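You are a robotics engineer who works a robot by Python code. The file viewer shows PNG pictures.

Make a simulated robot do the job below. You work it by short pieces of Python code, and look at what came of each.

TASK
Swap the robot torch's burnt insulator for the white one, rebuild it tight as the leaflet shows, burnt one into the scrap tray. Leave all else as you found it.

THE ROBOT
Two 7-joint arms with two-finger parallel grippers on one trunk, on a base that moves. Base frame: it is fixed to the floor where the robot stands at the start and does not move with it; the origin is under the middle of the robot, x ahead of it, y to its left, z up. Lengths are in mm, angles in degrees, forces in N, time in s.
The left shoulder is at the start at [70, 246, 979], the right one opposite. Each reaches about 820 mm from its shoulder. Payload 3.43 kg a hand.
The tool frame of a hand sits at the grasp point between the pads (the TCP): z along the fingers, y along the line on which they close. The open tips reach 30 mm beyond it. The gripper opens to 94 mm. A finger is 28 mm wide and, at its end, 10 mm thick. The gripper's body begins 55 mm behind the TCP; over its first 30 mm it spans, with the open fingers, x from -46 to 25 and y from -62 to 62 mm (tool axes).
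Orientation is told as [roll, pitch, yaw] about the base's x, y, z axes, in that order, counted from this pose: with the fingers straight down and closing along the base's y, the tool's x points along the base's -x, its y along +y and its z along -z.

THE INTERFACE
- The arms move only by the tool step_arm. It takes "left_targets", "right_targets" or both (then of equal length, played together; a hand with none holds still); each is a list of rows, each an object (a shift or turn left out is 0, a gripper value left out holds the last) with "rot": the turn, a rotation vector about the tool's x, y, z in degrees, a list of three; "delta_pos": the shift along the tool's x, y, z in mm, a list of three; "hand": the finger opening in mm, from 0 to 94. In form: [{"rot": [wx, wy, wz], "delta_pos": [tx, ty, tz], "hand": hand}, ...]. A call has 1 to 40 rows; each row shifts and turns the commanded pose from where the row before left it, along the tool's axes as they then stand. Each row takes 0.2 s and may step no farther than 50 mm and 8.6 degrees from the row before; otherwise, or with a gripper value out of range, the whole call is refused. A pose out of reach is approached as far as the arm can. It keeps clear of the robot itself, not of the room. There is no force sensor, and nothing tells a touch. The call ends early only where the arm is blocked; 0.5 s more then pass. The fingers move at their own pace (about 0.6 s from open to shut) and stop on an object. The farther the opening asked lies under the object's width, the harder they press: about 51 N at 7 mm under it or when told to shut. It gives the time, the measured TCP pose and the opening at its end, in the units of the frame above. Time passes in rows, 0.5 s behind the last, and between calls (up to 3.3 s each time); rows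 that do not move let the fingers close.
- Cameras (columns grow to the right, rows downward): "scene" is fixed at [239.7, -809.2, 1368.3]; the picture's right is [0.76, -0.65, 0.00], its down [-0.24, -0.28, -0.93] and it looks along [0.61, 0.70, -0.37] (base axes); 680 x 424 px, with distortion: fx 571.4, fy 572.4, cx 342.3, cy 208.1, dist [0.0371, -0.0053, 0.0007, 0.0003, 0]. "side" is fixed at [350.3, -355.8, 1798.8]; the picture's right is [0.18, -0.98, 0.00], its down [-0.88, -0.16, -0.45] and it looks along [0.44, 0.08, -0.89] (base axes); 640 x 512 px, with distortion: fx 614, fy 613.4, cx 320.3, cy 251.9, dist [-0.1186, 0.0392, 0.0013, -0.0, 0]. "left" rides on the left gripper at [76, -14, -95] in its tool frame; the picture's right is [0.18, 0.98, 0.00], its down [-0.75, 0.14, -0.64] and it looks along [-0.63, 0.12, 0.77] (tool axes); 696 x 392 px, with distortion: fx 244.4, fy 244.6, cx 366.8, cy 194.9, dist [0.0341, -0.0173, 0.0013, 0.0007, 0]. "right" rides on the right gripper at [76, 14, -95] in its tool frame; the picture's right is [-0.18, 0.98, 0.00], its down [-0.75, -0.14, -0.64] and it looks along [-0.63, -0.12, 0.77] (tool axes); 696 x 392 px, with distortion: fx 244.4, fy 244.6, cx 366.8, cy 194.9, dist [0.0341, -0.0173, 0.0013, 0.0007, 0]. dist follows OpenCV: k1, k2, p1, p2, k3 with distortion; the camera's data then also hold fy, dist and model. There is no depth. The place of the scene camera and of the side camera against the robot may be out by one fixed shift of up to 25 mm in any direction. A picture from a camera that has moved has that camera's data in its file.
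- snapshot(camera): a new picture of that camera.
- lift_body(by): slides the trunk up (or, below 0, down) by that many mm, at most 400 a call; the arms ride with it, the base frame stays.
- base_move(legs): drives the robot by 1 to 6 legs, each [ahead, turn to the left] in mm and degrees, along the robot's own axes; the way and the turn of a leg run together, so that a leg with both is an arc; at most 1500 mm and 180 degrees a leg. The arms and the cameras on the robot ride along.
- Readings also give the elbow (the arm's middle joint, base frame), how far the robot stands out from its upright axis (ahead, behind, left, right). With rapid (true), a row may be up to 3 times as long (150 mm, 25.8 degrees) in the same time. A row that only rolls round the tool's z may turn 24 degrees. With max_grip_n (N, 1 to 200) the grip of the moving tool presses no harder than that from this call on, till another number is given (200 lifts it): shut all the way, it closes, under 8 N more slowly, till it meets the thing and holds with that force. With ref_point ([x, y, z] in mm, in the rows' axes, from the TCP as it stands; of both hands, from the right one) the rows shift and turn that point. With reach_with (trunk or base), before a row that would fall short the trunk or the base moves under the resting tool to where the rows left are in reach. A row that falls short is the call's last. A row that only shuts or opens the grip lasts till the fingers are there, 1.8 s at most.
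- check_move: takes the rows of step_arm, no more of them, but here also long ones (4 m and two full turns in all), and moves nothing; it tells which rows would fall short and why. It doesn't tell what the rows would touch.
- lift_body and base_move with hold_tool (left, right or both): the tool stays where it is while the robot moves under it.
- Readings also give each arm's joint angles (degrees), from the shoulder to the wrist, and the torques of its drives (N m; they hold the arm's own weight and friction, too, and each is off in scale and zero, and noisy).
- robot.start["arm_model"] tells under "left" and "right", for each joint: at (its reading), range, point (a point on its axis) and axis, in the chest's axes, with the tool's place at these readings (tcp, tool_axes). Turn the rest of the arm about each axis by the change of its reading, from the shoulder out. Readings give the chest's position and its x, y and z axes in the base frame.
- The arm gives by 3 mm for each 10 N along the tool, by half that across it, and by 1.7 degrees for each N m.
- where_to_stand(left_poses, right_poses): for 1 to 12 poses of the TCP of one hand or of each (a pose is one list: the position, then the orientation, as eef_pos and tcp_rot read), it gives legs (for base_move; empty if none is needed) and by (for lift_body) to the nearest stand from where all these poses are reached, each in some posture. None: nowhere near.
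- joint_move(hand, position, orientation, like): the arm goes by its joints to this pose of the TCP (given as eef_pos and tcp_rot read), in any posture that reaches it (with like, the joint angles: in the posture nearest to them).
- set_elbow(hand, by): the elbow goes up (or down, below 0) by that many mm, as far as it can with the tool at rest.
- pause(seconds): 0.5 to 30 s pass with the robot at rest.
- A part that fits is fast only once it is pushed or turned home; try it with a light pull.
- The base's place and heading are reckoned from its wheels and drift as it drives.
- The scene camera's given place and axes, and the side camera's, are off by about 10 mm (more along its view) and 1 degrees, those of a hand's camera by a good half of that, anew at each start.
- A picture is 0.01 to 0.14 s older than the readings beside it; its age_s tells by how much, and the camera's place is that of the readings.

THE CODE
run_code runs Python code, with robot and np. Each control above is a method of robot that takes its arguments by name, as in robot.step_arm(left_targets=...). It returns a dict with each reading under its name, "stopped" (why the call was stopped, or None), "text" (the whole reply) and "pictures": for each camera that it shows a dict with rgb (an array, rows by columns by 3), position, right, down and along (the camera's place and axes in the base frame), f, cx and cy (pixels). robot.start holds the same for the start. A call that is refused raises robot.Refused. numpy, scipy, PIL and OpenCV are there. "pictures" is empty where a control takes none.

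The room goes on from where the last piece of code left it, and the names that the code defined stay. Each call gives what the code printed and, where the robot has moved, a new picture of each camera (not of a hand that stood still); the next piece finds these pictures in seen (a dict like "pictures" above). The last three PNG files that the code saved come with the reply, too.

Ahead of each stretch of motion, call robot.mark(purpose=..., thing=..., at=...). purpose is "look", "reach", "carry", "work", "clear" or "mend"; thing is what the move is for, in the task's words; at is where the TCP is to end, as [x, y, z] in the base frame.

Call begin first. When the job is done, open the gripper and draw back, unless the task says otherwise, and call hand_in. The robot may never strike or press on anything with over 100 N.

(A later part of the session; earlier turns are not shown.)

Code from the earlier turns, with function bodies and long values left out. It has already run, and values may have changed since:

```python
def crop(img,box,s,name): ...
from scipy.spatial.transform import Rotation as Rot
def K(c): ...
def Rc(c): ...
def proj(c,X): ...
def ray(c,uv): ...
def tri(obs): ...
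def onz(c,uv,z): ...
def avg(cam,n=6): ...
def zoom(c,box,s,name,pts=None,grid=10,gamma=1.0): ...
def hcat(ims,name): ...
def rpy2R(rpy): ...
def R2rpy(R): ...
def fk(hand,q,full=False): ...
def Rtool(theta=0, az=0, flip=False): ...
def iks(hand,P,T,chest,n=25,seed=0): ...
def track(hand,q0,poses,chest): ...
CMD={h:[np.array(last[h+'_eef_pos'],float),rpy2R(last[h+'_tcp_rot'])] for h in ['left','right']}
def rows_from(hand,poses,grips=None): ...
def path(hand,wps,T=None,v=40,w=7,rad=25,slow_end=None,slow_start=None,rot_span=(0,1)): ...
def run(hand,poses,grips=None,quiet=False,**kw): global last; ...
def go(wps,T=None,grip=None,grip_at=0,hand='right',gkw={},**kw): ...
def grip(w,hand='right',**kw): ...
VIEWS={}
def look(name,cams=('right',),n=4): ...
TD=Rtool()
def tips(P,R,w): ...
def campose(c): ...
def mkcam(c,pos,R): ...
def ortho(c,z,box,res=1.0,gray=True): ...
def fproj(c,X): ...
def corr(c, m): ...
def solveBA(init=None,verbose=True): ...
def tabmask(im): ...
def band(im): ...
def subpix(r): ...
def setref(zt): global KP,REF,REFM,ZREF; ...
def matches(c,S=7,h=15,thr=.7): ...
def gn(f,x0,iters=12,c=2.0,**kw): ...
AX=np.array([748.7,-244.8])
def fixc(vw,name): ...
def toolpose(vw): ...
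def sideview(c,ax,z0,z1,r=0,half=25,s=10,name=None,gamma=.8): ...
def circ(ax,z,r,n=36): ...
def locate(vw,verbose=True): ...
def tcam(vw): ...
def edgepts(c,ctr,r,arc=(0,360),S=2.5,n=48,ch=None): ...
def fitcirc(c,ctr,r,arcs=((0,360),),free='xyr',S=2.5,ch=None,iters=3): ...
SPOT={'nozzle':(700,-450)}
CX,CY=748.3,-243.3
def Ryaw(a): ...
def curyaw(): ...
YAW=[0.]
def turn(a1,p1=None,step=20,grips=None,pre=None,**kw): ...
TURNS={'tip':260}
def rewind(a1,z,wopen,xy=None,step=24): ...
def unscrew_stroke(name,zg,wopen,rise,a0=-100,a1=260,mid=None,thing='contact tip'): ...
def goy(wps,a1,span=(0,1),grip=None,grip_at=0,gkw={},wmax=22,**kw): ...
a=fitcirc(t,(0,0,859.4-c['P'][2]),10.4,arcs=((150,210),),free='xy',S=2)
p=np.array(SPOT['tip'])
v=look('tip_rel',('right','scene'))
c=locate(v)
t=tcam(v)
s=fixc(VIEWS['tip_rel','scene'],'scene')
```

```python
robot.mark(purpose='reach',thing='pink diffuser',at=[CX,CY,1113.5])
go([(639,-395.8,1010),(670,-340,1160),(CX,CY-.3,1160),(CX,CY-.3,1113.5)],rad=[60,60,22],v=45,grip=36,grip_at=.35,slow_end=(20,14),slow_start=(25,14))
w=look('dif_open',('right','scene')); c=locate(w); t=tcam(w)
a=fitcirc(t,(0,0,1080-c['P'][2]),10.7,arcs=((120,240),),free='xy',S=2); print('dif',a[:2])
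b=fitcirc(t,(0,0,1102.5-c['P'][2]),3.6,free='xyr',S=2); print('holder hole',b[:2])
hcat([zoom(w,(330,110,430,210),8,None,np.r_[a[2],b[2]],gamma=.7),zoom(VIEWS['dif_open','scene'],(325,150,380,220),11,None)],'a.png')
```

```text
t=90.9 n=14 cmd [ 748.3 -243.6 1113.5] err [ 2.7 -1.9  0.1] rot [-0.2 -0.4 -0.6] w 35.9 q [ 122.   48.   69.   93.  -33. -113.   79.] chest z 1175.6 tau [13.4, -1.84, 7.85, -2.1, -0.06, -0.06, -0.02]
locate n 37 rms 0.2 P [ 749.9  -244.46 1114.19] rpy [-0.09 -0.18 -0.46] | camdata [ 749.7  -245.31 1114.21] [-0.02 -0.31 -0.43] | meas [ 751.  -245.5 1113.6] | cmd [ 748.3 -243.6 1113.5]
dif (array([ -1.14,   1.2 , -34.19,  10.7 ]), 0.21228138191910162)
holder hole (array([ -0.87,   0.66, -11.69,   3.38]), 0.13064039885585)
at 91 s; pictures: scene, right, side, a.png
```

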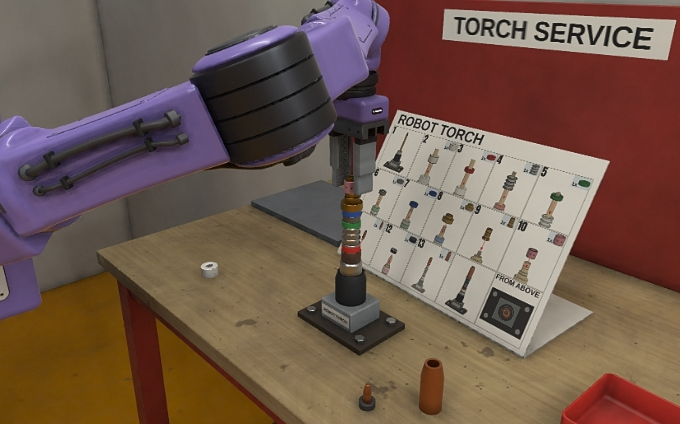

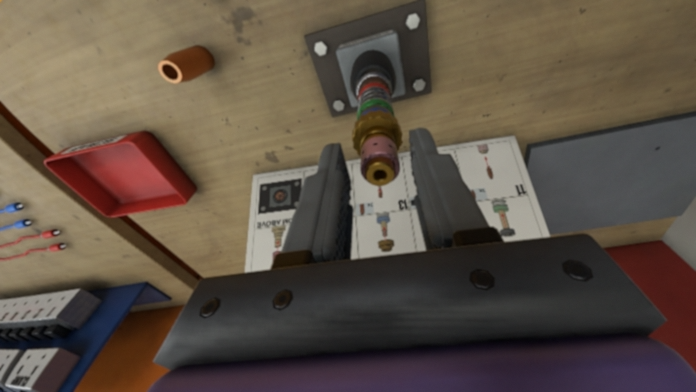

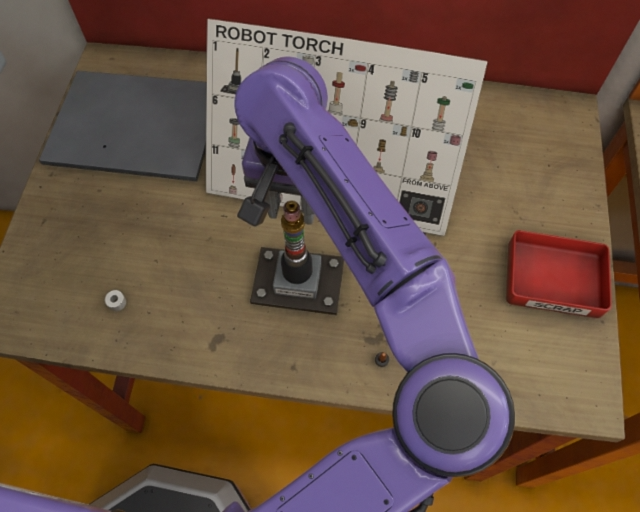

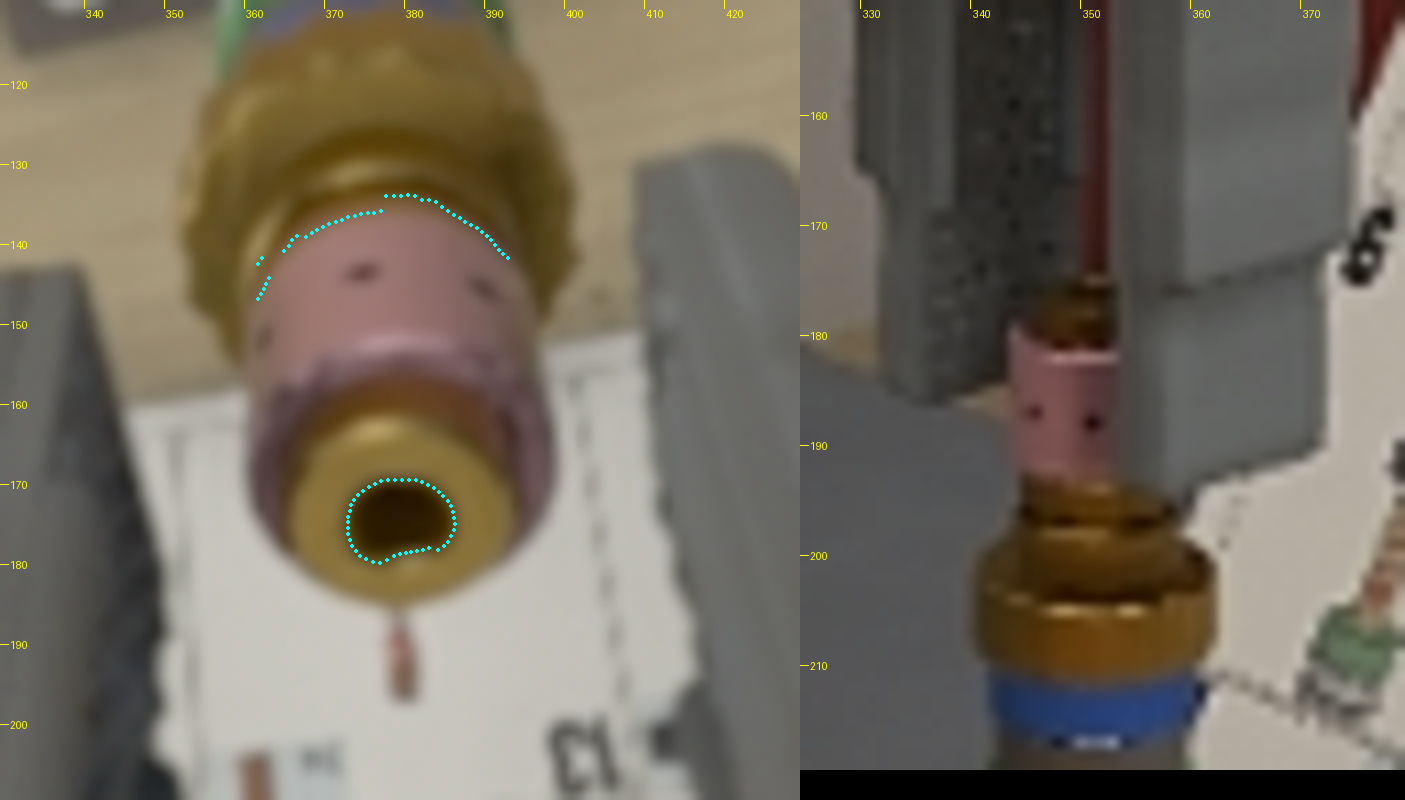

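```python
p=np.array([747.6,-242.9,1113.0])
run('right',[(p,TD)]*2,[28,0],max_grip_n=20)
v=look('dif_grip'); c=locate(v)
robot.mark(purpose='carry',thing='pink diffuser',at=[747.6,-242.9,1141])
go([(747.6,-242.9,1141)],v=8)
w=look('dif_up',('right','scene')); c=locate(w)
hcat([zoom(v,(330,110,430,210),7,None,gamma=.7),zoom(w,(330,110,430,210),7,None,gamma=.7),zoom(VIEWS['dif_up','scene'],(325,150,380,220),10,None)],'a.png')
```

```text
t=92.3 n=2 cmd [ 747.6 -242.9 1113. ] err [ 0.9 -2.   0.4] rot [-0.2 -0.2 -0.1] w 20.5 q [ 122.   48.   69.   94.  -33. -113.   79.] chest z 1175.6 tau [13.43, -1.96, 8.13, -2.45, 0.01, -0.11, -0.04]
locate n 35 rms 0.15 P [ 748.13 -243.88 1112.92] rpy [-0.03 -0.29 -0.1 ] | camdata [ 747.75 -244.07 1113.34] [ 0.07 -0.34 -0.06] | meas [ 748.5 -244.9 1113.4] | cmd [ 747.6 -242.9 1113. ]
t=93.7 n=4 cmd [ 747.6 -242.9 1141. ] err [ 3.8 -1.6  0. ] rot [-0.2 -0.2 -0.1] w 20.5 q [ 125.   47.   69.   91.  -28. -116.   80.] chest z 1175.6 tau [14.24, -3.01, 7.65, -2.83, 0.09, -0.23, -0.03]
locate n 38 rms 0.15 P [ 749.19 -243.84 1140.22] rpy [-0.   -0.26 -0.06] | camdata [ 748.86 -243.54 1140.18] [ 0.   -0.28 -0.03] | meas [ 751.4 -244.5 1141. ] | cmd [ 747.6 -242.9 1141. ]
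at 94 s; pictures: scene, right, side, a.png
```

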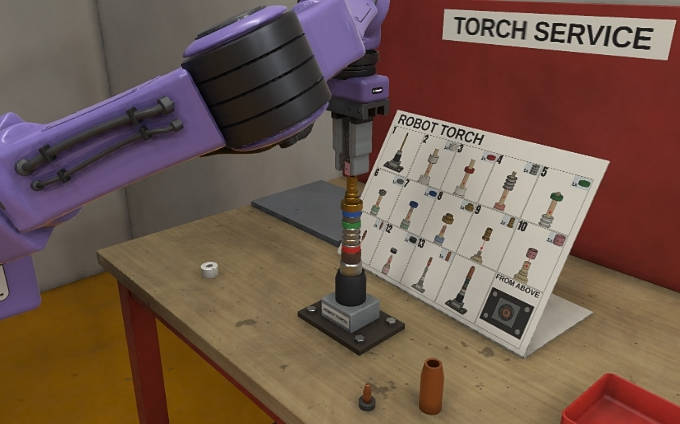

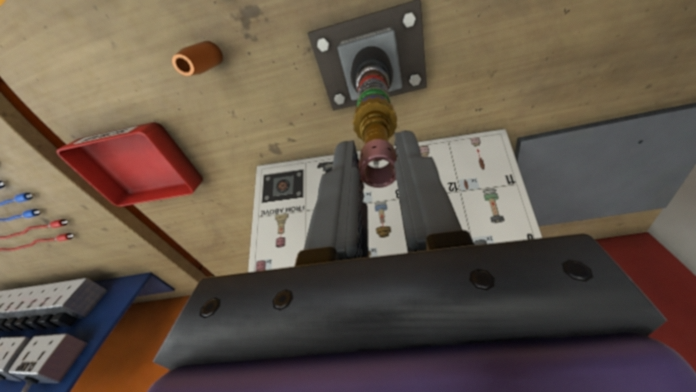

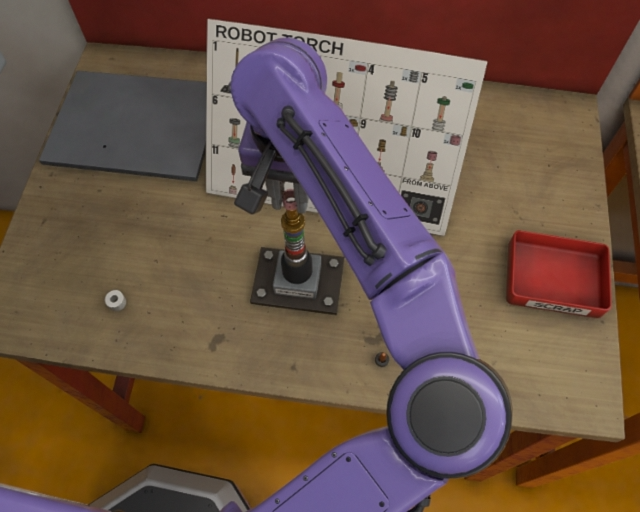

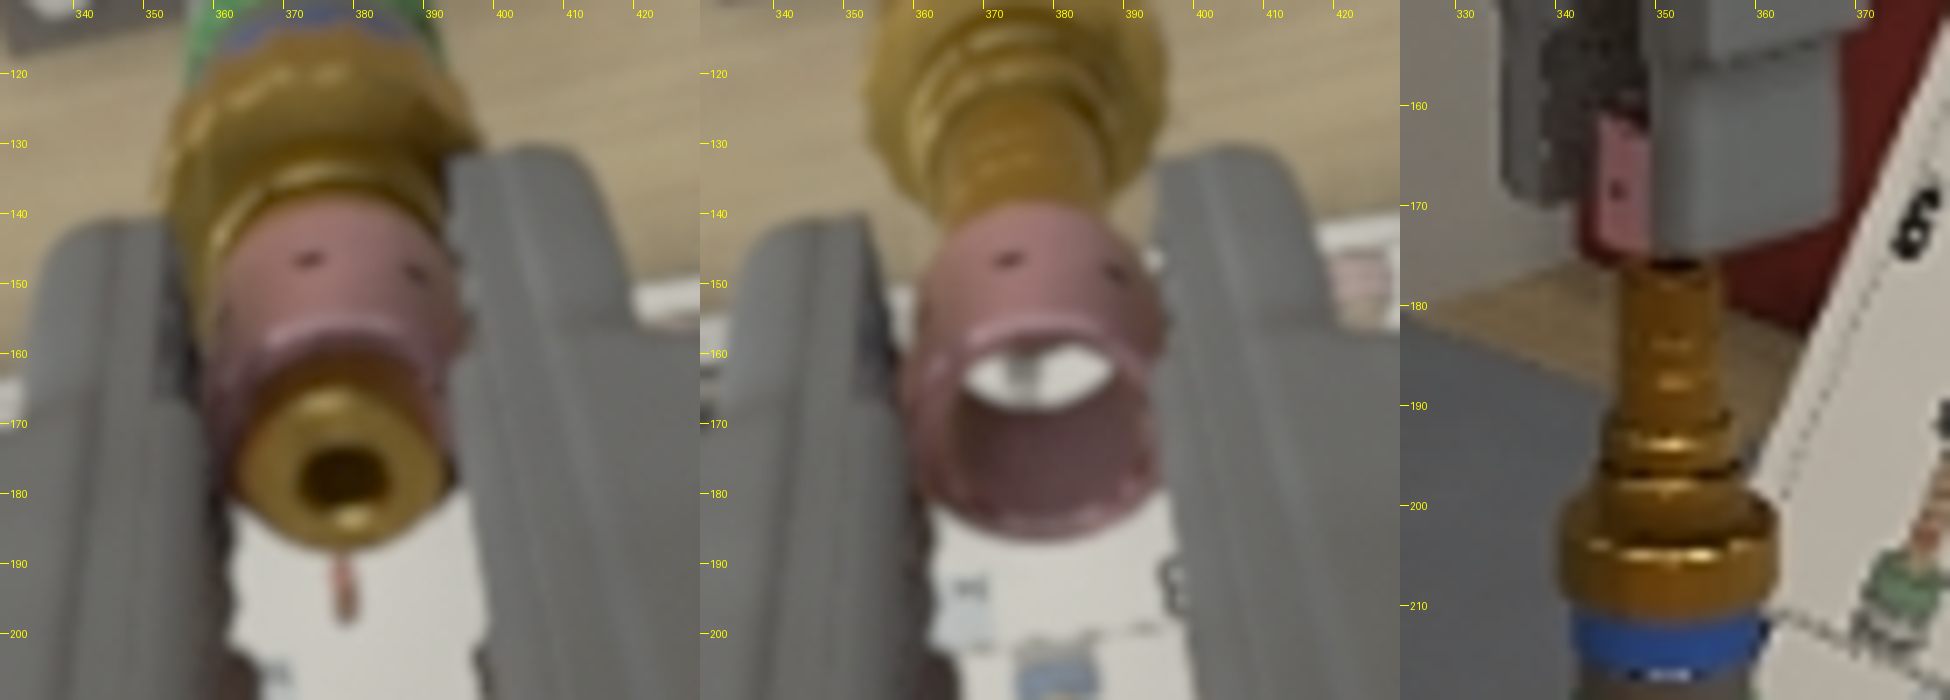

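```python
def carry_down(name,thing,spot,zup,via=None,**kw):
    SPOT[name]=tuple(spot); P0=CMD['right'][0]; x,y,z=spot
    robot.mark(purpose='carry',thing=thing,at=list(spot))
    far=np.hypot(x-P0[0],y-P0[1])
    wps=[(P0[0],P0[1],zup),(x,y,zup-12),(x,y,z)]
    k=dict(rad=[12,min(110,far*.6)],slow_end=(10,6),v=45); k.update(kw)
    if abs(YAW[0])>1e-6: goy(wps,0,span=(.03,.95),wmax=8.4,**k)
    else: go(wps,**k)
    v=look(name+'_down',('right','scene','side')); return locate(v)
c=carry_down('dif','pink diffuser',(636,-335,891.7),1155)
zoom(c,(330,110,430,210),7,'a.png',gamma=.7)
```

```text
t=96.7 n=13 cmd [ 636.  -335.   891.7] err [ 2.6 -2.6  1.4] rot [-0.2 -0.4 -0.1] w 20.5 q [107.  78.  55. 120. -71. -86.  67.] chest z 1177.5 tau [7.12, -2.83, 6.5, 0.86, 0.14, 0.11, -0.03]
locate n 9 rms 0.75 P [ 637.71 -337.01  893.27] rpy [ 0.12 -0.48  0.01] | camdata [ 637.76 -336.7   892.89] [ 0.06 -0.53 -0.07] | meas [ 638.6 -337.6  893.1] | cmd [ 636.  -335.   891.7]
at 97 s; pictures: scene, right, side, a.png
```

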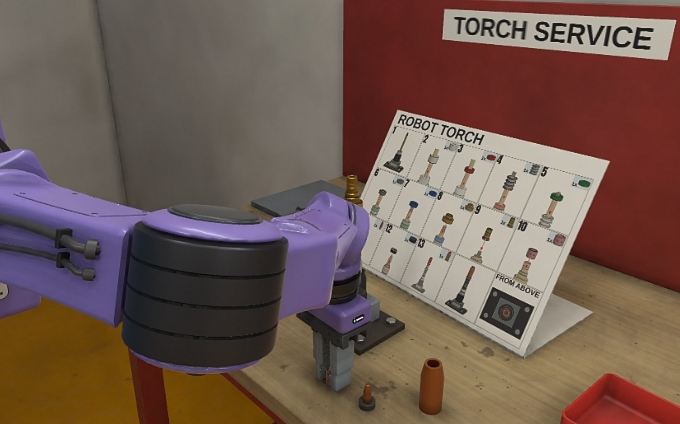

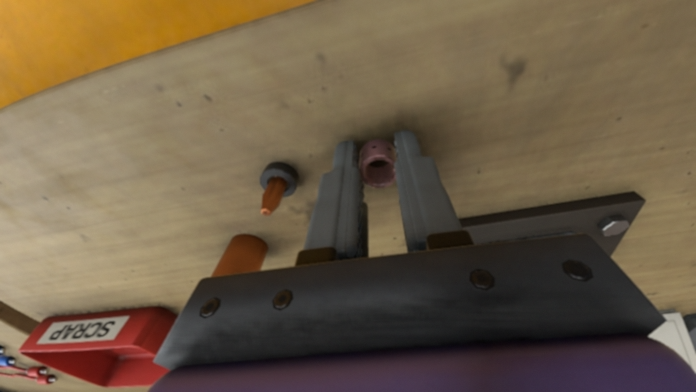

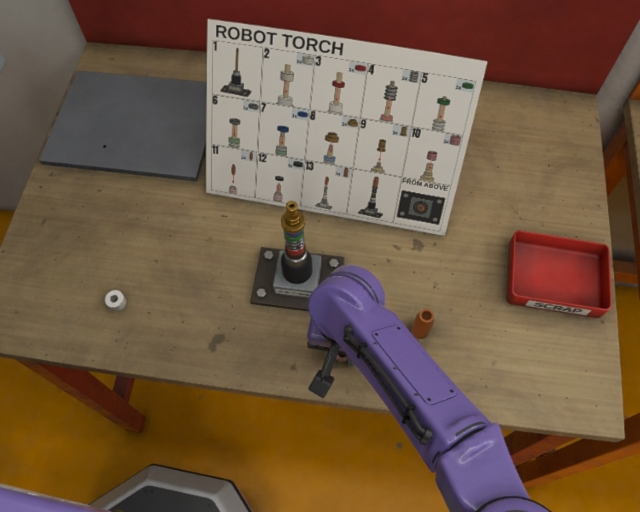

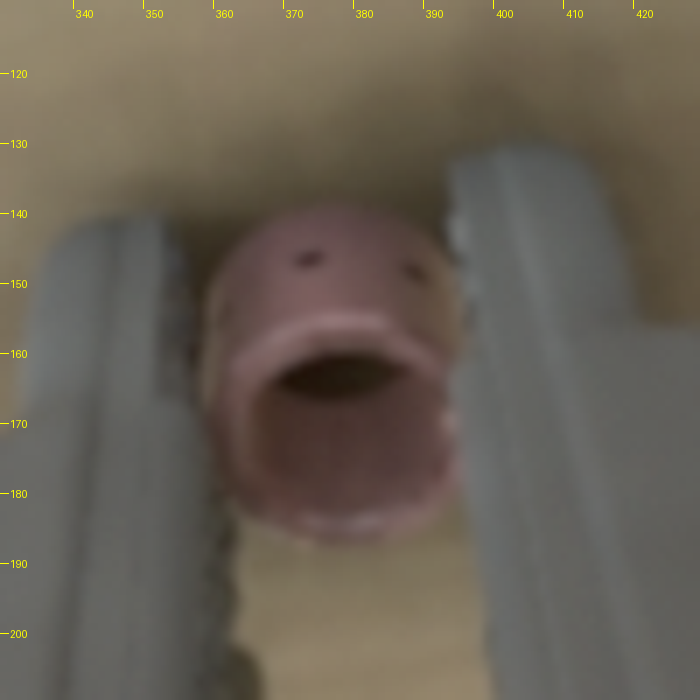

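```python
def release(name,thing,w,dz=0):
    p=CMD['right'][0]+[0,0,dz]; SPOT[name]=tuple(p); robot.mark(purpose='clear',thing=thing,at=[float(a) for a in p])
    run('right',[(p,CMD['right'][1])]*2,[w,None])
    return locate(look(name+'_rel'))
def to_torch(thing,z,zup,wopen,yaw=0,xy=None,**kw):
    P0=CMD['right'][0]; xy=(CX,CY-.3) if xy is None else xy; far=np.hypot(xy[0]-P0[0],xy[1]-P0[1])
    robot.mark(purpose=kw.pop('purpose','reach'),thing=thing,at=[xy[0],xy[1],z])
    wps=[(P0[0],P0[1],zup-5),(xy[0],xy[1],zup),(xy[0],xy[1],z)]
    k=dict(rad=[min(110,far*.5),min(22,zup-z)],v=45,grip=wopen,grip_at=.35,slow_end=(15,12),slow_start=(20,16)); k.update(kw)
    if abs(yaw-YAW[0])>1e-6: return goy(wps,yaw,span=(.12,.92),wmax=8.4,**k)
    return go(wps,**k)
c=release('dif','pink diffuser',31,.5)
to_torch('brass tip holder',1112.5,1158,27,yaw=-100,xy=(749.1,-243.5))
w=look('hol_open',('right','scene')); c2=locate(w); t=tcam(w)
b=fitcirc(t,(0,0,1102.5-c2['P'][2]),3.6,free='xyr',S=2); print('holder hole',b[:2])
hcat([zoom(c,(330,110,430,210),7,None,gamma=.7),zoom(w,(330,110,430,210),7,None,b[2],gamma=.7),zoom(VIEWS['hol_open','scene'],(325,150,380,220),10,None)],'a.png')
```

```text
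t=97.6 n=2 cmd [ 636.  -335.   892.2] err [ 1.7 -2.5  0.2] rot [-0.2 -0.4 -0.1] w 30.6 q [107.  78.  55. 120. -71. -86.  67.] chest z 1177.3 tau [9.3, -1.88, 7.51, 0.95, 0.02, -0.18, 0.0]
locate n 7 rms 0.36 P [ 637.12 -338.    891.5 ] rpy [ 0.08 -0.36  0.05] | camdata [ 636.59 -337.88  892.47] [ 0.11 -0.3  -0.05] | meas [ 637.7 -337.5  892.4] | cmd [ 636.  -335.   892.2]
t=101.8 n=18 cmd [ 749.1 -243.5 1112.5] err [ 2.3 -0.3  0.3] rot [-0.48 -0.42 -0.1 ] w 26.6 q [142.  36.  39.  93. -23. -92. 161.] chest z 1178.8 tau [13.89, -2.58, 6.17, -4.38, -0.07, -0.07, -0.05]
locate n 11 rms 0.13 P [ 751.06 -244.35 1112.94] rpy [   0.6    -0.26 -100.11] | camdata [ 752.07 -245.57 1111.91] [   0.74   -0.29 -100.06] | meas [ 751.4 -243.8 1112.8] | cmd [ 749.1 -243.5 1112.5]
holder hole (array([ -1.46,  -0.08, -10.44,   3.46]), 0.013509259958529363)
at 102 s; pictures: scene, right, side, a.png
```

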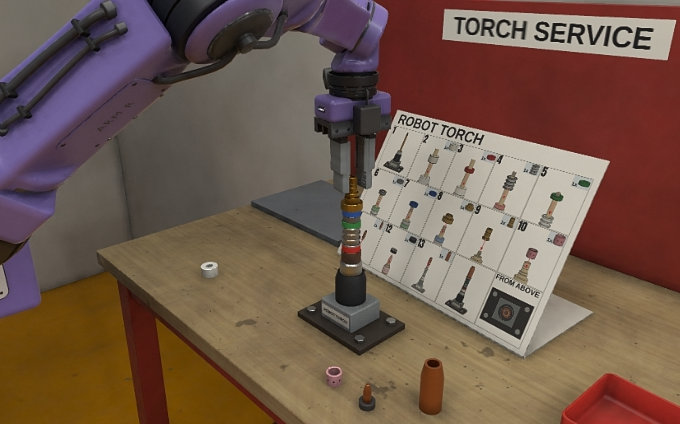

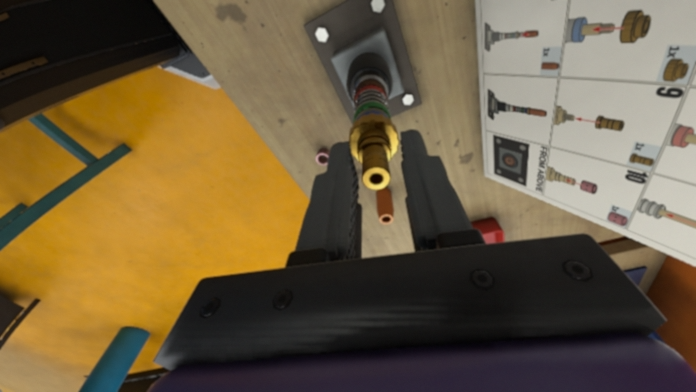

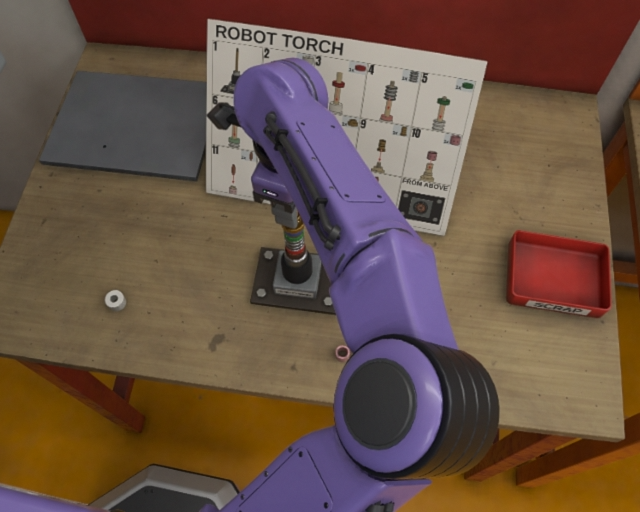

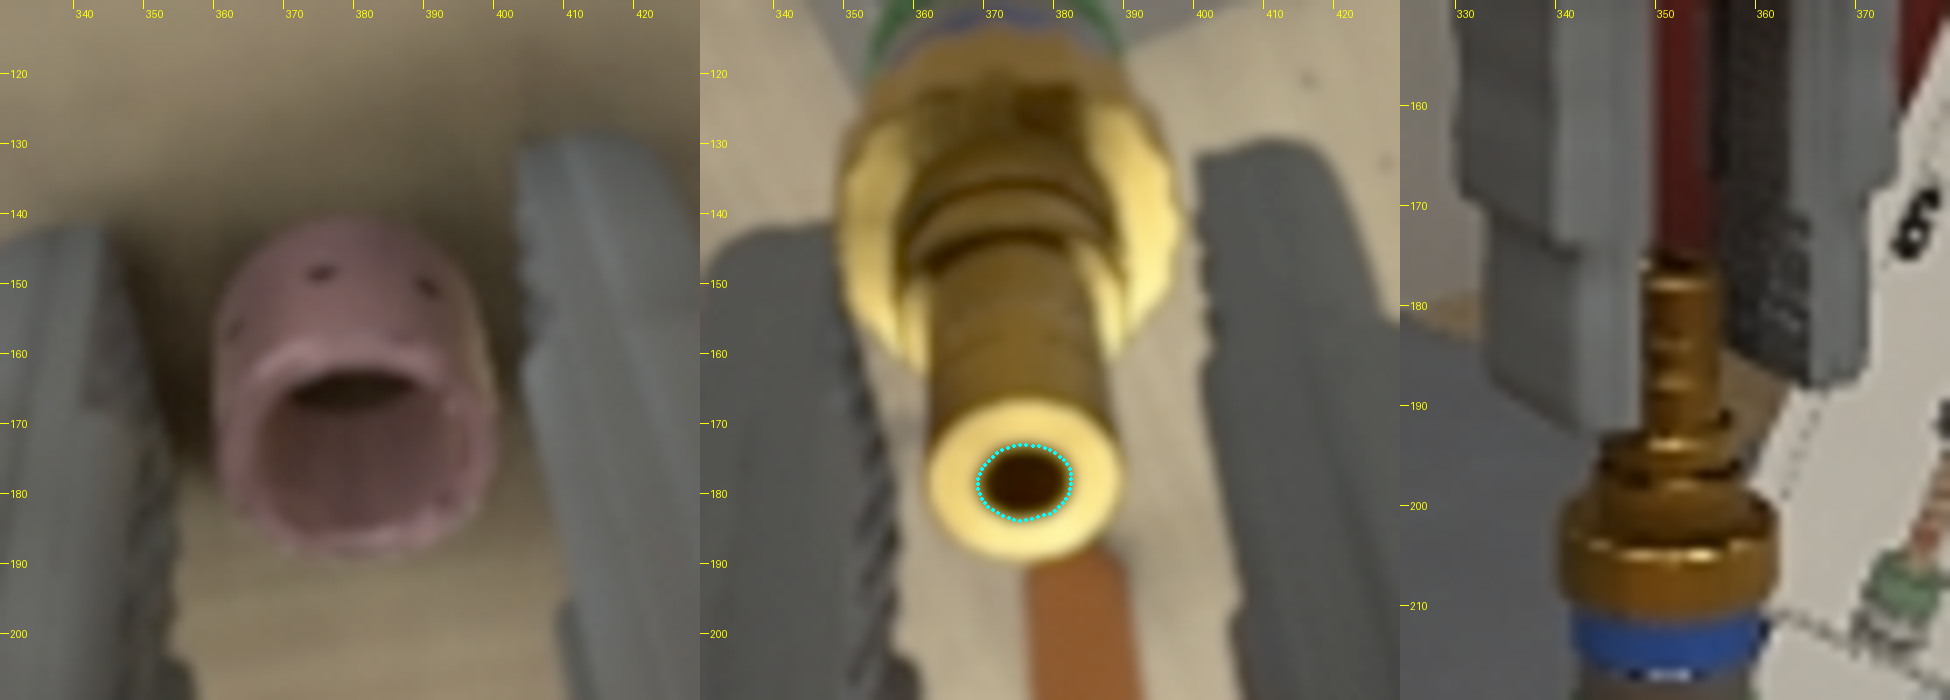

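```python
def stroke(name,thing,p0,p1,a1,rise_fast=True,step=23.5,lookn=True):
    a0=YAW[0]; p0=np.array(p0,float); p1=np.array(p1,float)
    robot.mark(purpose='work',thing=thing,at=[float(a) for a in p1])
    n=int(np.ceil(abs(a1-a0)/step)); ts=np.linspace(0,1,n+1)[1:]; ps=[]
    for t in ts:
        p=p0+(p1-p0)*t
        if rise_fast: p[2]=p0[2]+(p1[2]-p0[2])*(.7*min(1,t*n/4)+.3*t)
        ps.append((p,Ryaw(a0+(a1-a0)*t)))
    run('right',ps); YAW[0]=a1; TURNS[name]=TURNS.get(name,0)+a1-a0
    k=len([1 for n in VIEWS if n[0].startswith(name+'_s') and n[1]=='right'])
    c1=locate(look(f'{name}_s{k}')); print('turned',TURNS[name],'lag',p1[2]-c1['P'][2]); return c1
p=np.array([747.8,-243.6,1112.5])
run('right',[(p,Ryaw(-100))]*2,[22,0],max_grip_n=50)
c0=locate(look('hol_g1'))
c1=stroke('hol','brass tip holder',p,(747.8,-243.0,1117.5),260)
hcat([zoom(c0,(330,110,430,210),7,None,gamma=.7),zoom(c1,(330,110,430,210),7,None,gamma=.7)],'a.png')
```

```text
t=102.4 n=2 cmd [ 747.8 -243.6 1112.5] err [ 2.3 -1.8  0.5] rot [-0.27 -0.36 -0.3 ] w 13.8 q [144.  36.  37.  93. -22. -91. 160.] chest z 1177.1 tau [13.79, -3.04, 5.7, -5.06, -0.22, -0.05, -0.08]
locate n 14 rms 0.13 P [ 749.53 -244.66 1112.41] rpy [   0.48   -0.21 -100.13] | camdata [ 749.82 -245.29 1111.77] [   0.56   -0.23 -100.12] | meas [ 750.1 -245.4 1113. ] | cmd [ 747.8 -243.6 1112.5]
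t=106.3 n=16 cmd [ 747.8 -243.  1117.5] err [ 3.3 -1.8 -2.6] rot [-0.13 -0.18 -0.1 ] w 13.7 q [  88.   47.  114.   93.  -31. -147. -155.] chest z 1175.3 tau [18.44, 1.01, 11.51, -0.02, -0.61, -0.67, -0.03]
locate n 13 rms 0.1 P [ 749.19 -245.27 1114.27] rpy [   0.31    0.09 -100.54] | camdata [ 749.47 -244.6  1115.51] [   0.37   -0.   -100.04] | meas [ 751.1 -244.8 1114.9] | cmd [ 747.8 -243.  1117.5]
turned 360 lag 3.227909801378246
at 106 s; pictures: scene, right, side, a.png
```

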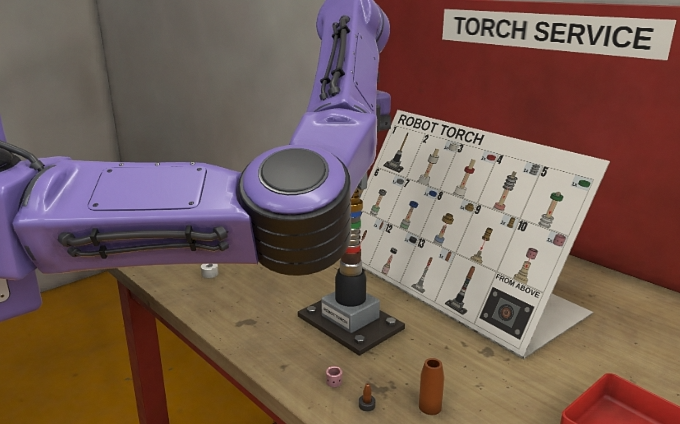

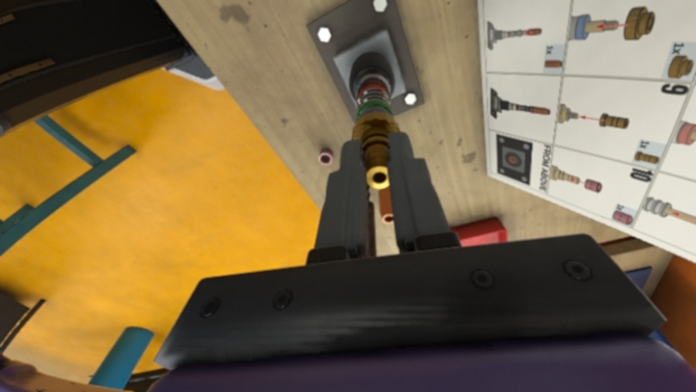

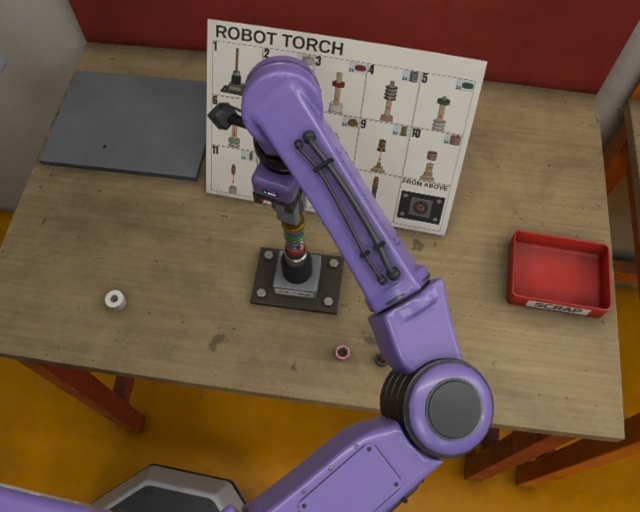

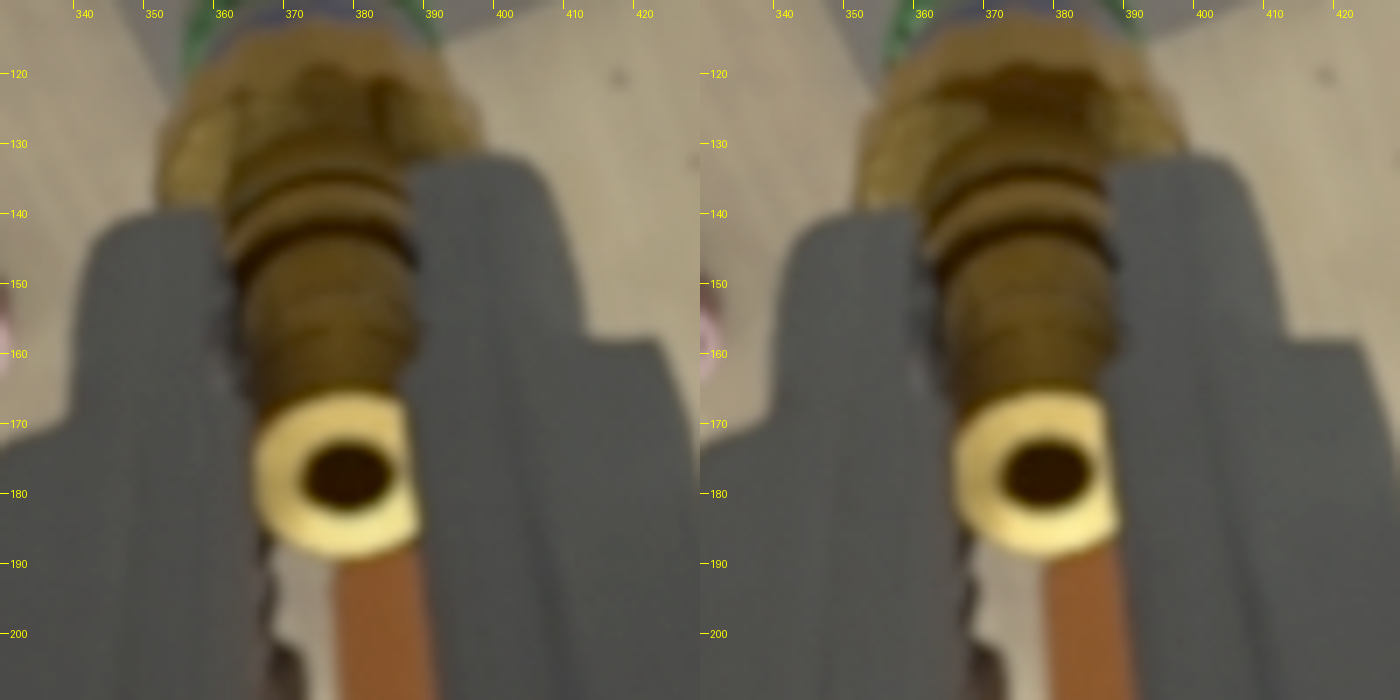

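```python
def unscrew_more(name,thing,c_prev,wopen,maxn=4,xy=(748.4,-243.5)):
    for i in range(maxn):
        zg=float(c_prev['P'][2])-.3
        robot.mark(purpose='work',thing=thing,at=[xy[0],xy[1],zg])
        rewind(-100,zg,wopen,xy=xy)
        p=np.array([xy[0],xy[1],zg]); run('right',[(p,Ryaw(-100))],[0])
        c0=locate(look(f'{name}_g{TURNS[name]}'))
        c1=stroke(name,thing,p,(747.8,-243.0,zg+5.5),260)
        rise=c1['P'][2]-c0['P'][2]; lag=zg+5.5-c1['P'][2]; print('rise',rise); c_prev=c1
        if lag<1.5 or rise<.6: break
    return c0,c1
c0,c1=unscrew_more('hol','brass tip holder',c1,24,maxn=3)
hcat([zoom(c0,(330,110,430,210),7,None,gamma=.7),zoom(c1,(330,110,430,210),7,None,gamma=.7)],'a.png')
```

```text
t=111.1 n=16 cmd [ 748.4  -243.5  1113.97] err [ 3.2  -0.6   0.93] rot [-0.45 -0.23 -0.1 ] w 23.9 q [145.  33.  34.  93. -20. -90. 157.] chest z 1178.1 tau [13.69, -3.22, 5.56, -4.72, 0.06, -0.04, 0.01]
t=111.6 n=1 cmd [ 748.4  -243.5  1113.97] err [ 2.5  -2.    0.53] rot [-0.43 -0.13 -0.1 ] w 13.8 q [145.  33.  34.  93. -20. -90. 157.] chest z 1178.1 tau [13.87, -2.76, 5.69, -5.47, -0.37, 0.12, 0.03]
locate n 13 rms 0.1 P [ 749.43 -245.87 1114.09] rpy [   0.23   -0.2  -100.12] | camdata [ 750.41 -246.55 1115.  ] [   0.33   -0.29 -100.06] | meas [ 750.9 -245.5 1114.5] | cmd [ 748.4  -243.5  1113.97]
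t=115.6 n=16 cmd [ 747.8  -243.   1119.47] err [ 3.1  -2.   -3.47] rot [-0.41 -0.03  0.1 ] w 13.8 q [  87.   48.  115.   93.  -32. -147. -155.] chest z 1179.2 tau [19.25, 1.64, 11.99, -0.21, -0.93, -0.98, -0.05]
locate n 13 rms 0.09 P [ 749.55 -245.4  1115.65] rpy [   0.19   -0.24 -100.25] | camdata [ 750.8  -245.39 1115.85] [  0.36  -0.25 -99.88] | meas [ 750.9 -245.  1116. ] | cmd [ 747.8  -243.   1119.47]
turned 720 lag 3.8179243730853614
rise 1.5665125147065737
t=120.4 n=16 cmd [ 748.4  -243.5  1115.35] err [ 2.3  -3.1  -0.75] rot [-0.46 -0.32 -0.4 ] w 23.7 q [146.  32.  32.  93. -18. -88. 156.] chest z 1178.2 tau [13.05, -3.08, 5.87, -4.92, -0.07, -0.08, 0.02]
t=120.9 n=1 cmd [ 748.4  -243.5  1115.35] err [ 2.4  -1.1  -0.05] rot [-0.53 -0.11 -0.4 ] w 13.8 q [147.  32.  32.  93. -18. -88. 156.] chest z 1178.2 tau [13.68, -1.98, 5.18, -5.83, -0.48, 0.17, 0.02]
locate n 13 rms 0.09 P [ 749.6  -245.64 1115.3 ] rpy [   0.41   -0.4  -100.32] | camdata [ 750.52 -245.71 1114.97] [   0.57   -0.45 -100.23] | meas [ 750.8 -244.6 1115.3] | cmd [ 748.4  -243.5  1115.35]
t=124.8 n=16 cmd [ 747.8  -243.   1120.85] err [ 2.9  -3.4  -3.55] rot [-0.43 -0.13 -0.4 ] w 13.8 q [  88.   47.  114.   93.  -30. -148. -154.] chest z 1175.9 tau [19.08, 1.5, 11.97, -0.45, -0.86, -0.93, -0.05]
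locate n 15 rms 0.15 P [ 749.76 -245.61 1117.  ] rpy [   0.18   -0.3  -100.73] | camdata [ 750.84 -246.14 1116.61] [   0.26   -0.28 -100.25] | meas [ 750.7 -246.4 1117.3] | cmd [ 747.8  -243.   1120.85]
turned 1080 lag 3.85500534467792
rise 1.7024186987273424
t=129.6 n=16 cmd [ 748.4 -243.5 1116.7] err [ 3.  -3.   2.2] rot [-0.4  -0.54 -0.2 ] w 23.6 q [146.  33.  33.  93. -19. -89. 157.] chest z 1178.0 tau [12.76, -3.03, 5.49, -5.08, 0.06, -0.2, 0.02]
t=130.1 n=1 cmd [ 748.4 -243.5 1116.7] err [ 2.1 -1.6  0.4] rot [-0.23 -0.16 -0.3 ] w 13.7 q [146.  33.  33.  93. -19. -90. 157.] chest z 1177.0 tau [14.2, -2.0, 5.72, -6.5, -0.75, 0.32, 0.03]
locate n 13 rms 0.08 P [ 749.47 -246.34 1117.21] rpy [   0.36   -0.3  -100.34] | camdata [ 749.68 -247.15 1117.14] [   0.48   -0.41 -100.39] | meas [ 750.5 -245.1 1117.1] | cmd [ 748.4 -243.5 1116.7]
t=134.1 n=16 cmd [ 747.8 -243.  1122.2] err [ 4.5 -3.3  1.5] rot [-0.28  0.15 -0.1 ] w 13.7 q [  89.   47.  112.   92.  -30. -147. -156.] chest z 1180.1 tau [15.77, 0.69, 8.17, -0.17, -0.76, -0.68, -0.04]
locate n 13 rms 0.11 P [ 750.35 -247.01 1123.41] rpy [   0.04   -0.18 -100.41] | camdata [ 751.15 -246.46 1124.12] [   0.28   -0.29 -100.03] | meas [ 752.3 -246.3 1123.7] | cmd [ 747.8 -243.  1122.2]
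turned 1440 lag -1.2157375793276515
rise 6.203007053923784
at 134 s; pictures: scene, right, side, a.png
```

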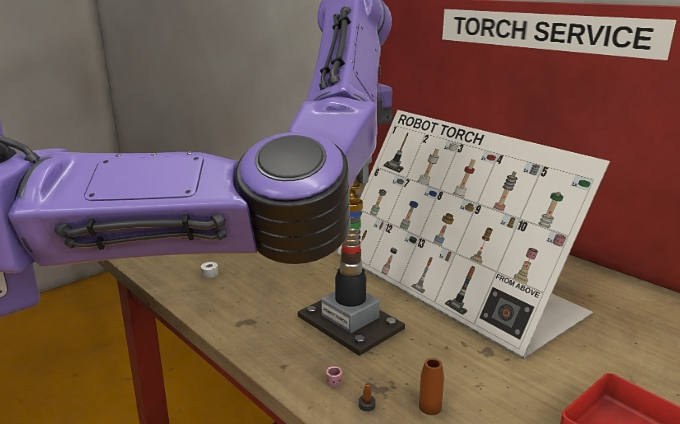

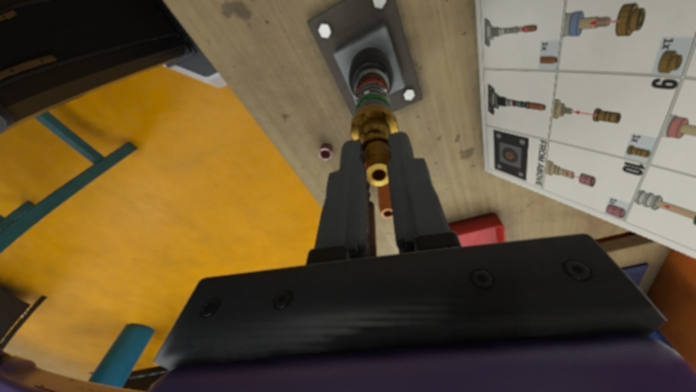

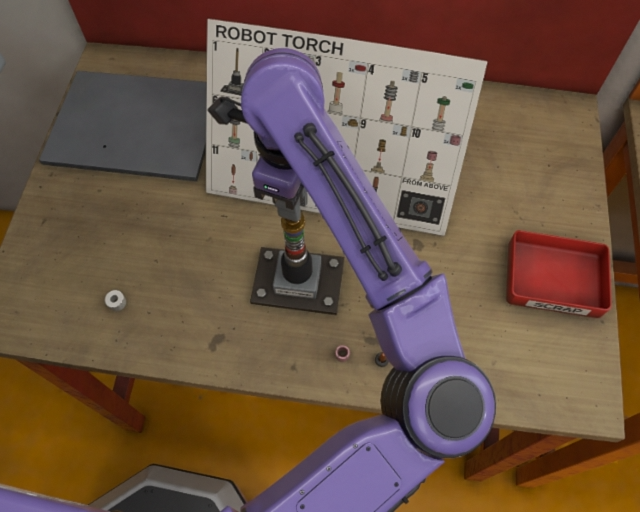

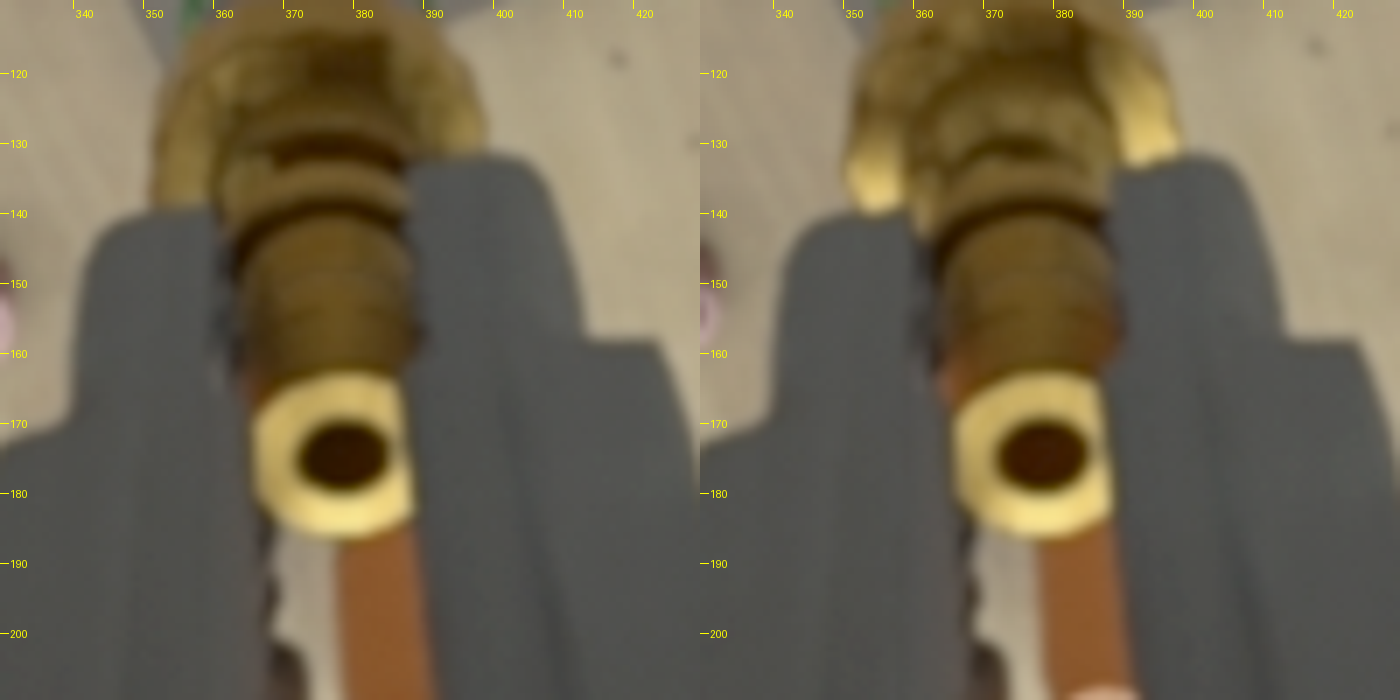

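```python
SPOT['hol']=(634,-278,897.5)
robot.mark(purpose='carry',thing='brass tip holder',at=list(SPOT['hol']))
goy([(746.6,-241.6,1126),(746.6,-241.6,1158),(634,-278,1146),SPOT['hol']],0,span=(.06,.93),wmax=8.4,rad=[2,12,70],slow_start=(22,8),slow_end=(10,6),v=45)
v=look('hol_down',('right','scene','side')); c=locate(v); t=tcam(v)
b=fitcirc(t,(-1.5,0,-10.2),3.5,free='xyr',S=2); print('holder hole',b[:2])
s=fixc(VIEWS['hol_down','scene'],'scene')
hcat([zoom(v,(330,110,430,210),7,None,b[2],gamma=.7),sideview(s,AX,1030,1110,0,s=10),sideview(s,c['P'][:2],845,925,0,s=10)],'a.png')
```

```text
t=141.8 n=37 cmd [ 634.  -278.   897.5] err [ 6.2 -5.1  1.7] rot [-0.4 -0.1 -0. ] w 13.7 q [103.  70.  60. 122. -71. -86.  76.] chest z 1178.4 tau [9.61, -1.35, 7.13, 0.49, 0.05, -0.11, -0.05]
locate n 9 rms 0.28 P [ 638.54 -282.2   898.26] rpy [-0.04 -0.19  0.19] | camdata [ 638.17 -282.72  899.24] [-0.06 -0.24  0.29] | meas [ 640.2 -283.1  899.2] | cmd [ 634.  -278.   897.5]
holder hole (array([ -2.42,   0.99, -10.2 ,   3.37]), 0.24442963970370402)
at 142 s; pictures: scene, right, side, a.png
```

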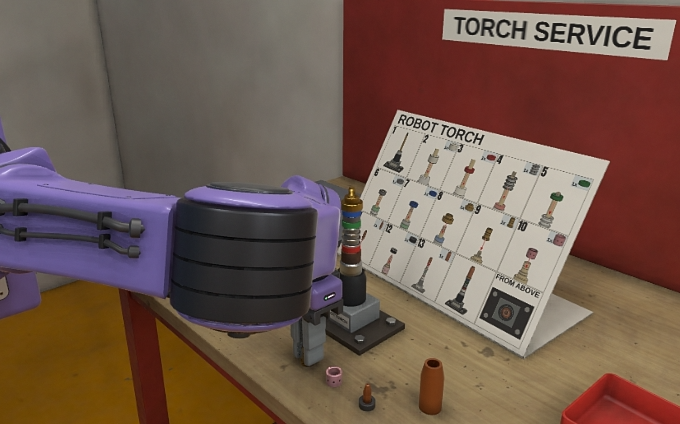

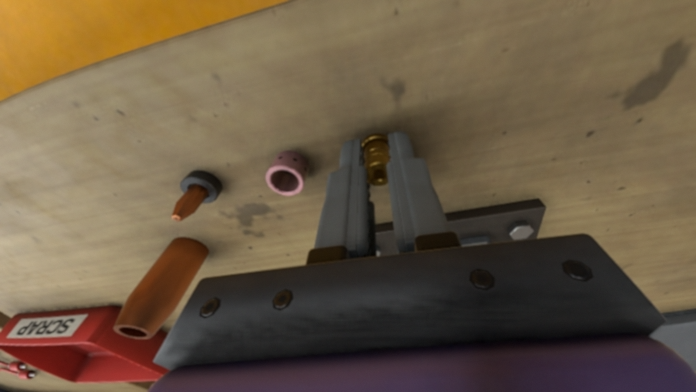

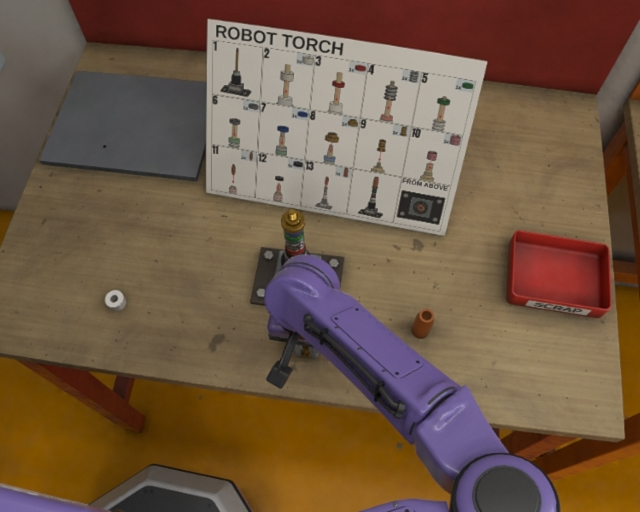

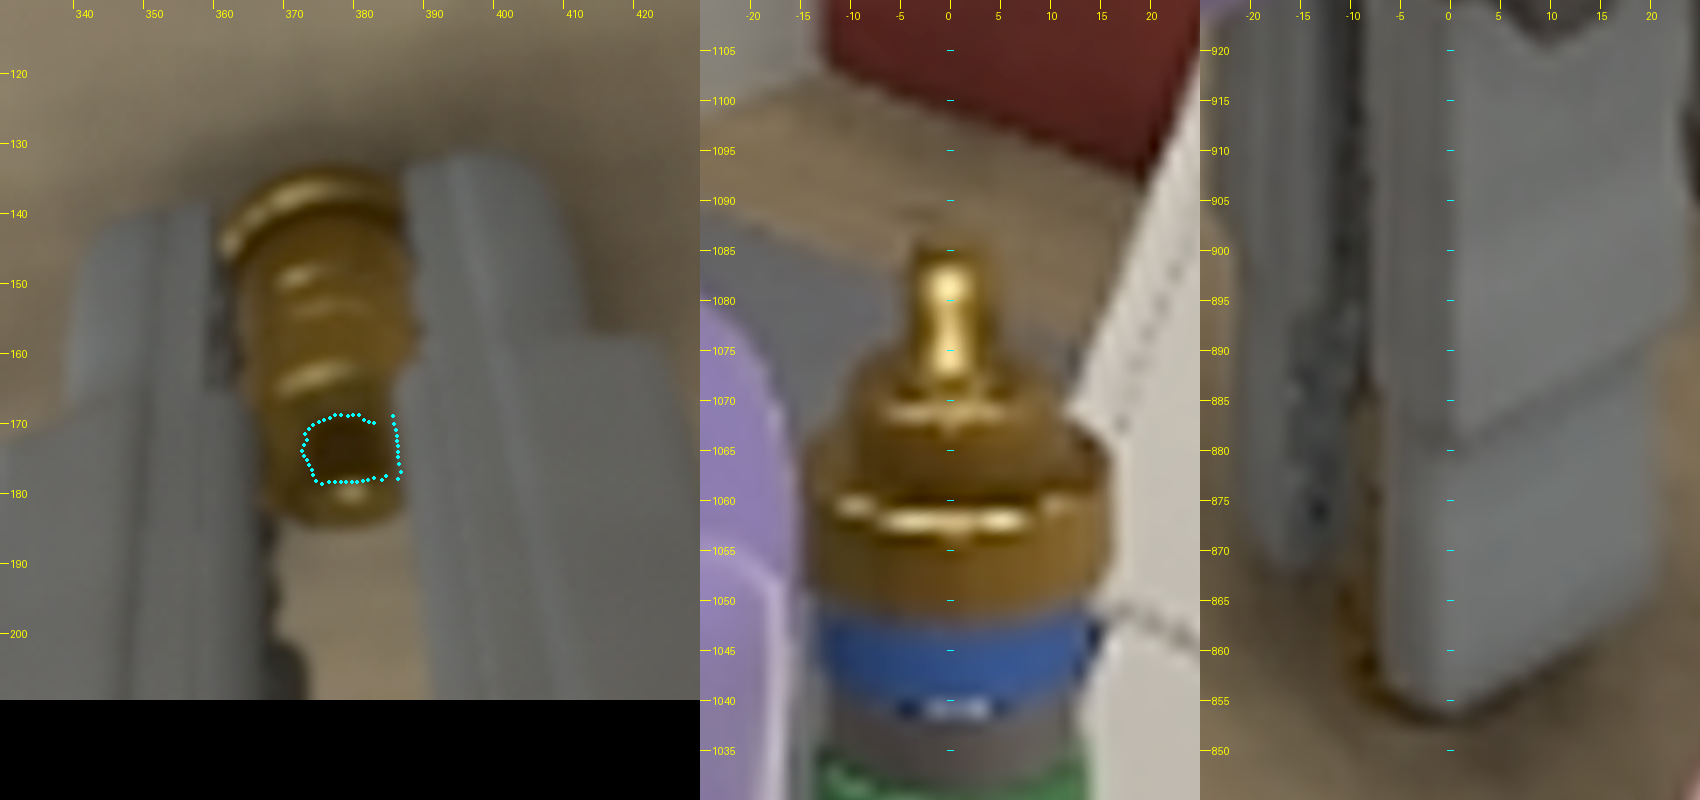

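```python
go([CMD['right'][0]-[0,0,.8]])
c=release('hol','brass tip holder',25)
t=tcam(VIEWS['hol_rel','right']); b=fitcirc(t,(-2,0,-10.2),3.5,free='xyr',S=2); print('holder hole',b[:2])
def sync(c,z=True):
    P=c['P'].copy()
    if not z: P[2]=CMD['right'][0][2]
    print('sync',P-CMD['right'][0]); CMD['right'][0]=P
sync(c); CMD['right'][1]=Rot.from_rotvec([-.22,-.27,0],degrees=True).as_matrix()@CMD['right'][1]
zoom(c,(330,110,430,210),7,'a.png',b[2],gamma=.7)
hcat([zoom(VIEWS['tip_t90','right'],(340,90,410,160),10,None,gamma=.7),zoom(VIEWS['hol_open','right'],(340,105,410,175),10,None,gamma=.7)],'b.png')
```

```text
t=142.2 n=1 cmd [ 634.  -278.   896.7] err [ 6.1 -5.1  2.5] rot [-0.3 -0.1 -0. ] w 13.7 q [103.  70.  60. 122. -71. -86.  76.] chest z 1178.4 tau [8.73, -1.16, 6.77, 0.46, -0.07, 0.0, -0.05]
t=142.9 n=2 cmd [ 634.  -278.   896.7] err [ 5.6 -4.8 -0.3] rot [-0.1 -0.4 -0.4] w 24.6 q [103.  70.  60. 122. -71. -86.  77.] chest z 1178.3 tau [9.72, -1.34, 7.47, 0.85, -0.01, -0.15, 0.01]
locate n 9 rms 0.33 P [ 638.72 -282.36  895.6 ] rpy [ 0.06 -0.29 -0.29] | camdata [ 638.   -282.37  896.77] [ 0.02 -0.28 -0.3 ] | meas [ 639.6 -282.8  896.4] | cmd [ 634.  -278.   896.7]
holder hole (array([ -0.96,   0.21, -10.2 ,   3.34]), 0.13053548215535038)
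sync [ 4.72 -4.36 -1.1 ]
at 143 s; pictures: scene, right, side, a.png, b.png
```

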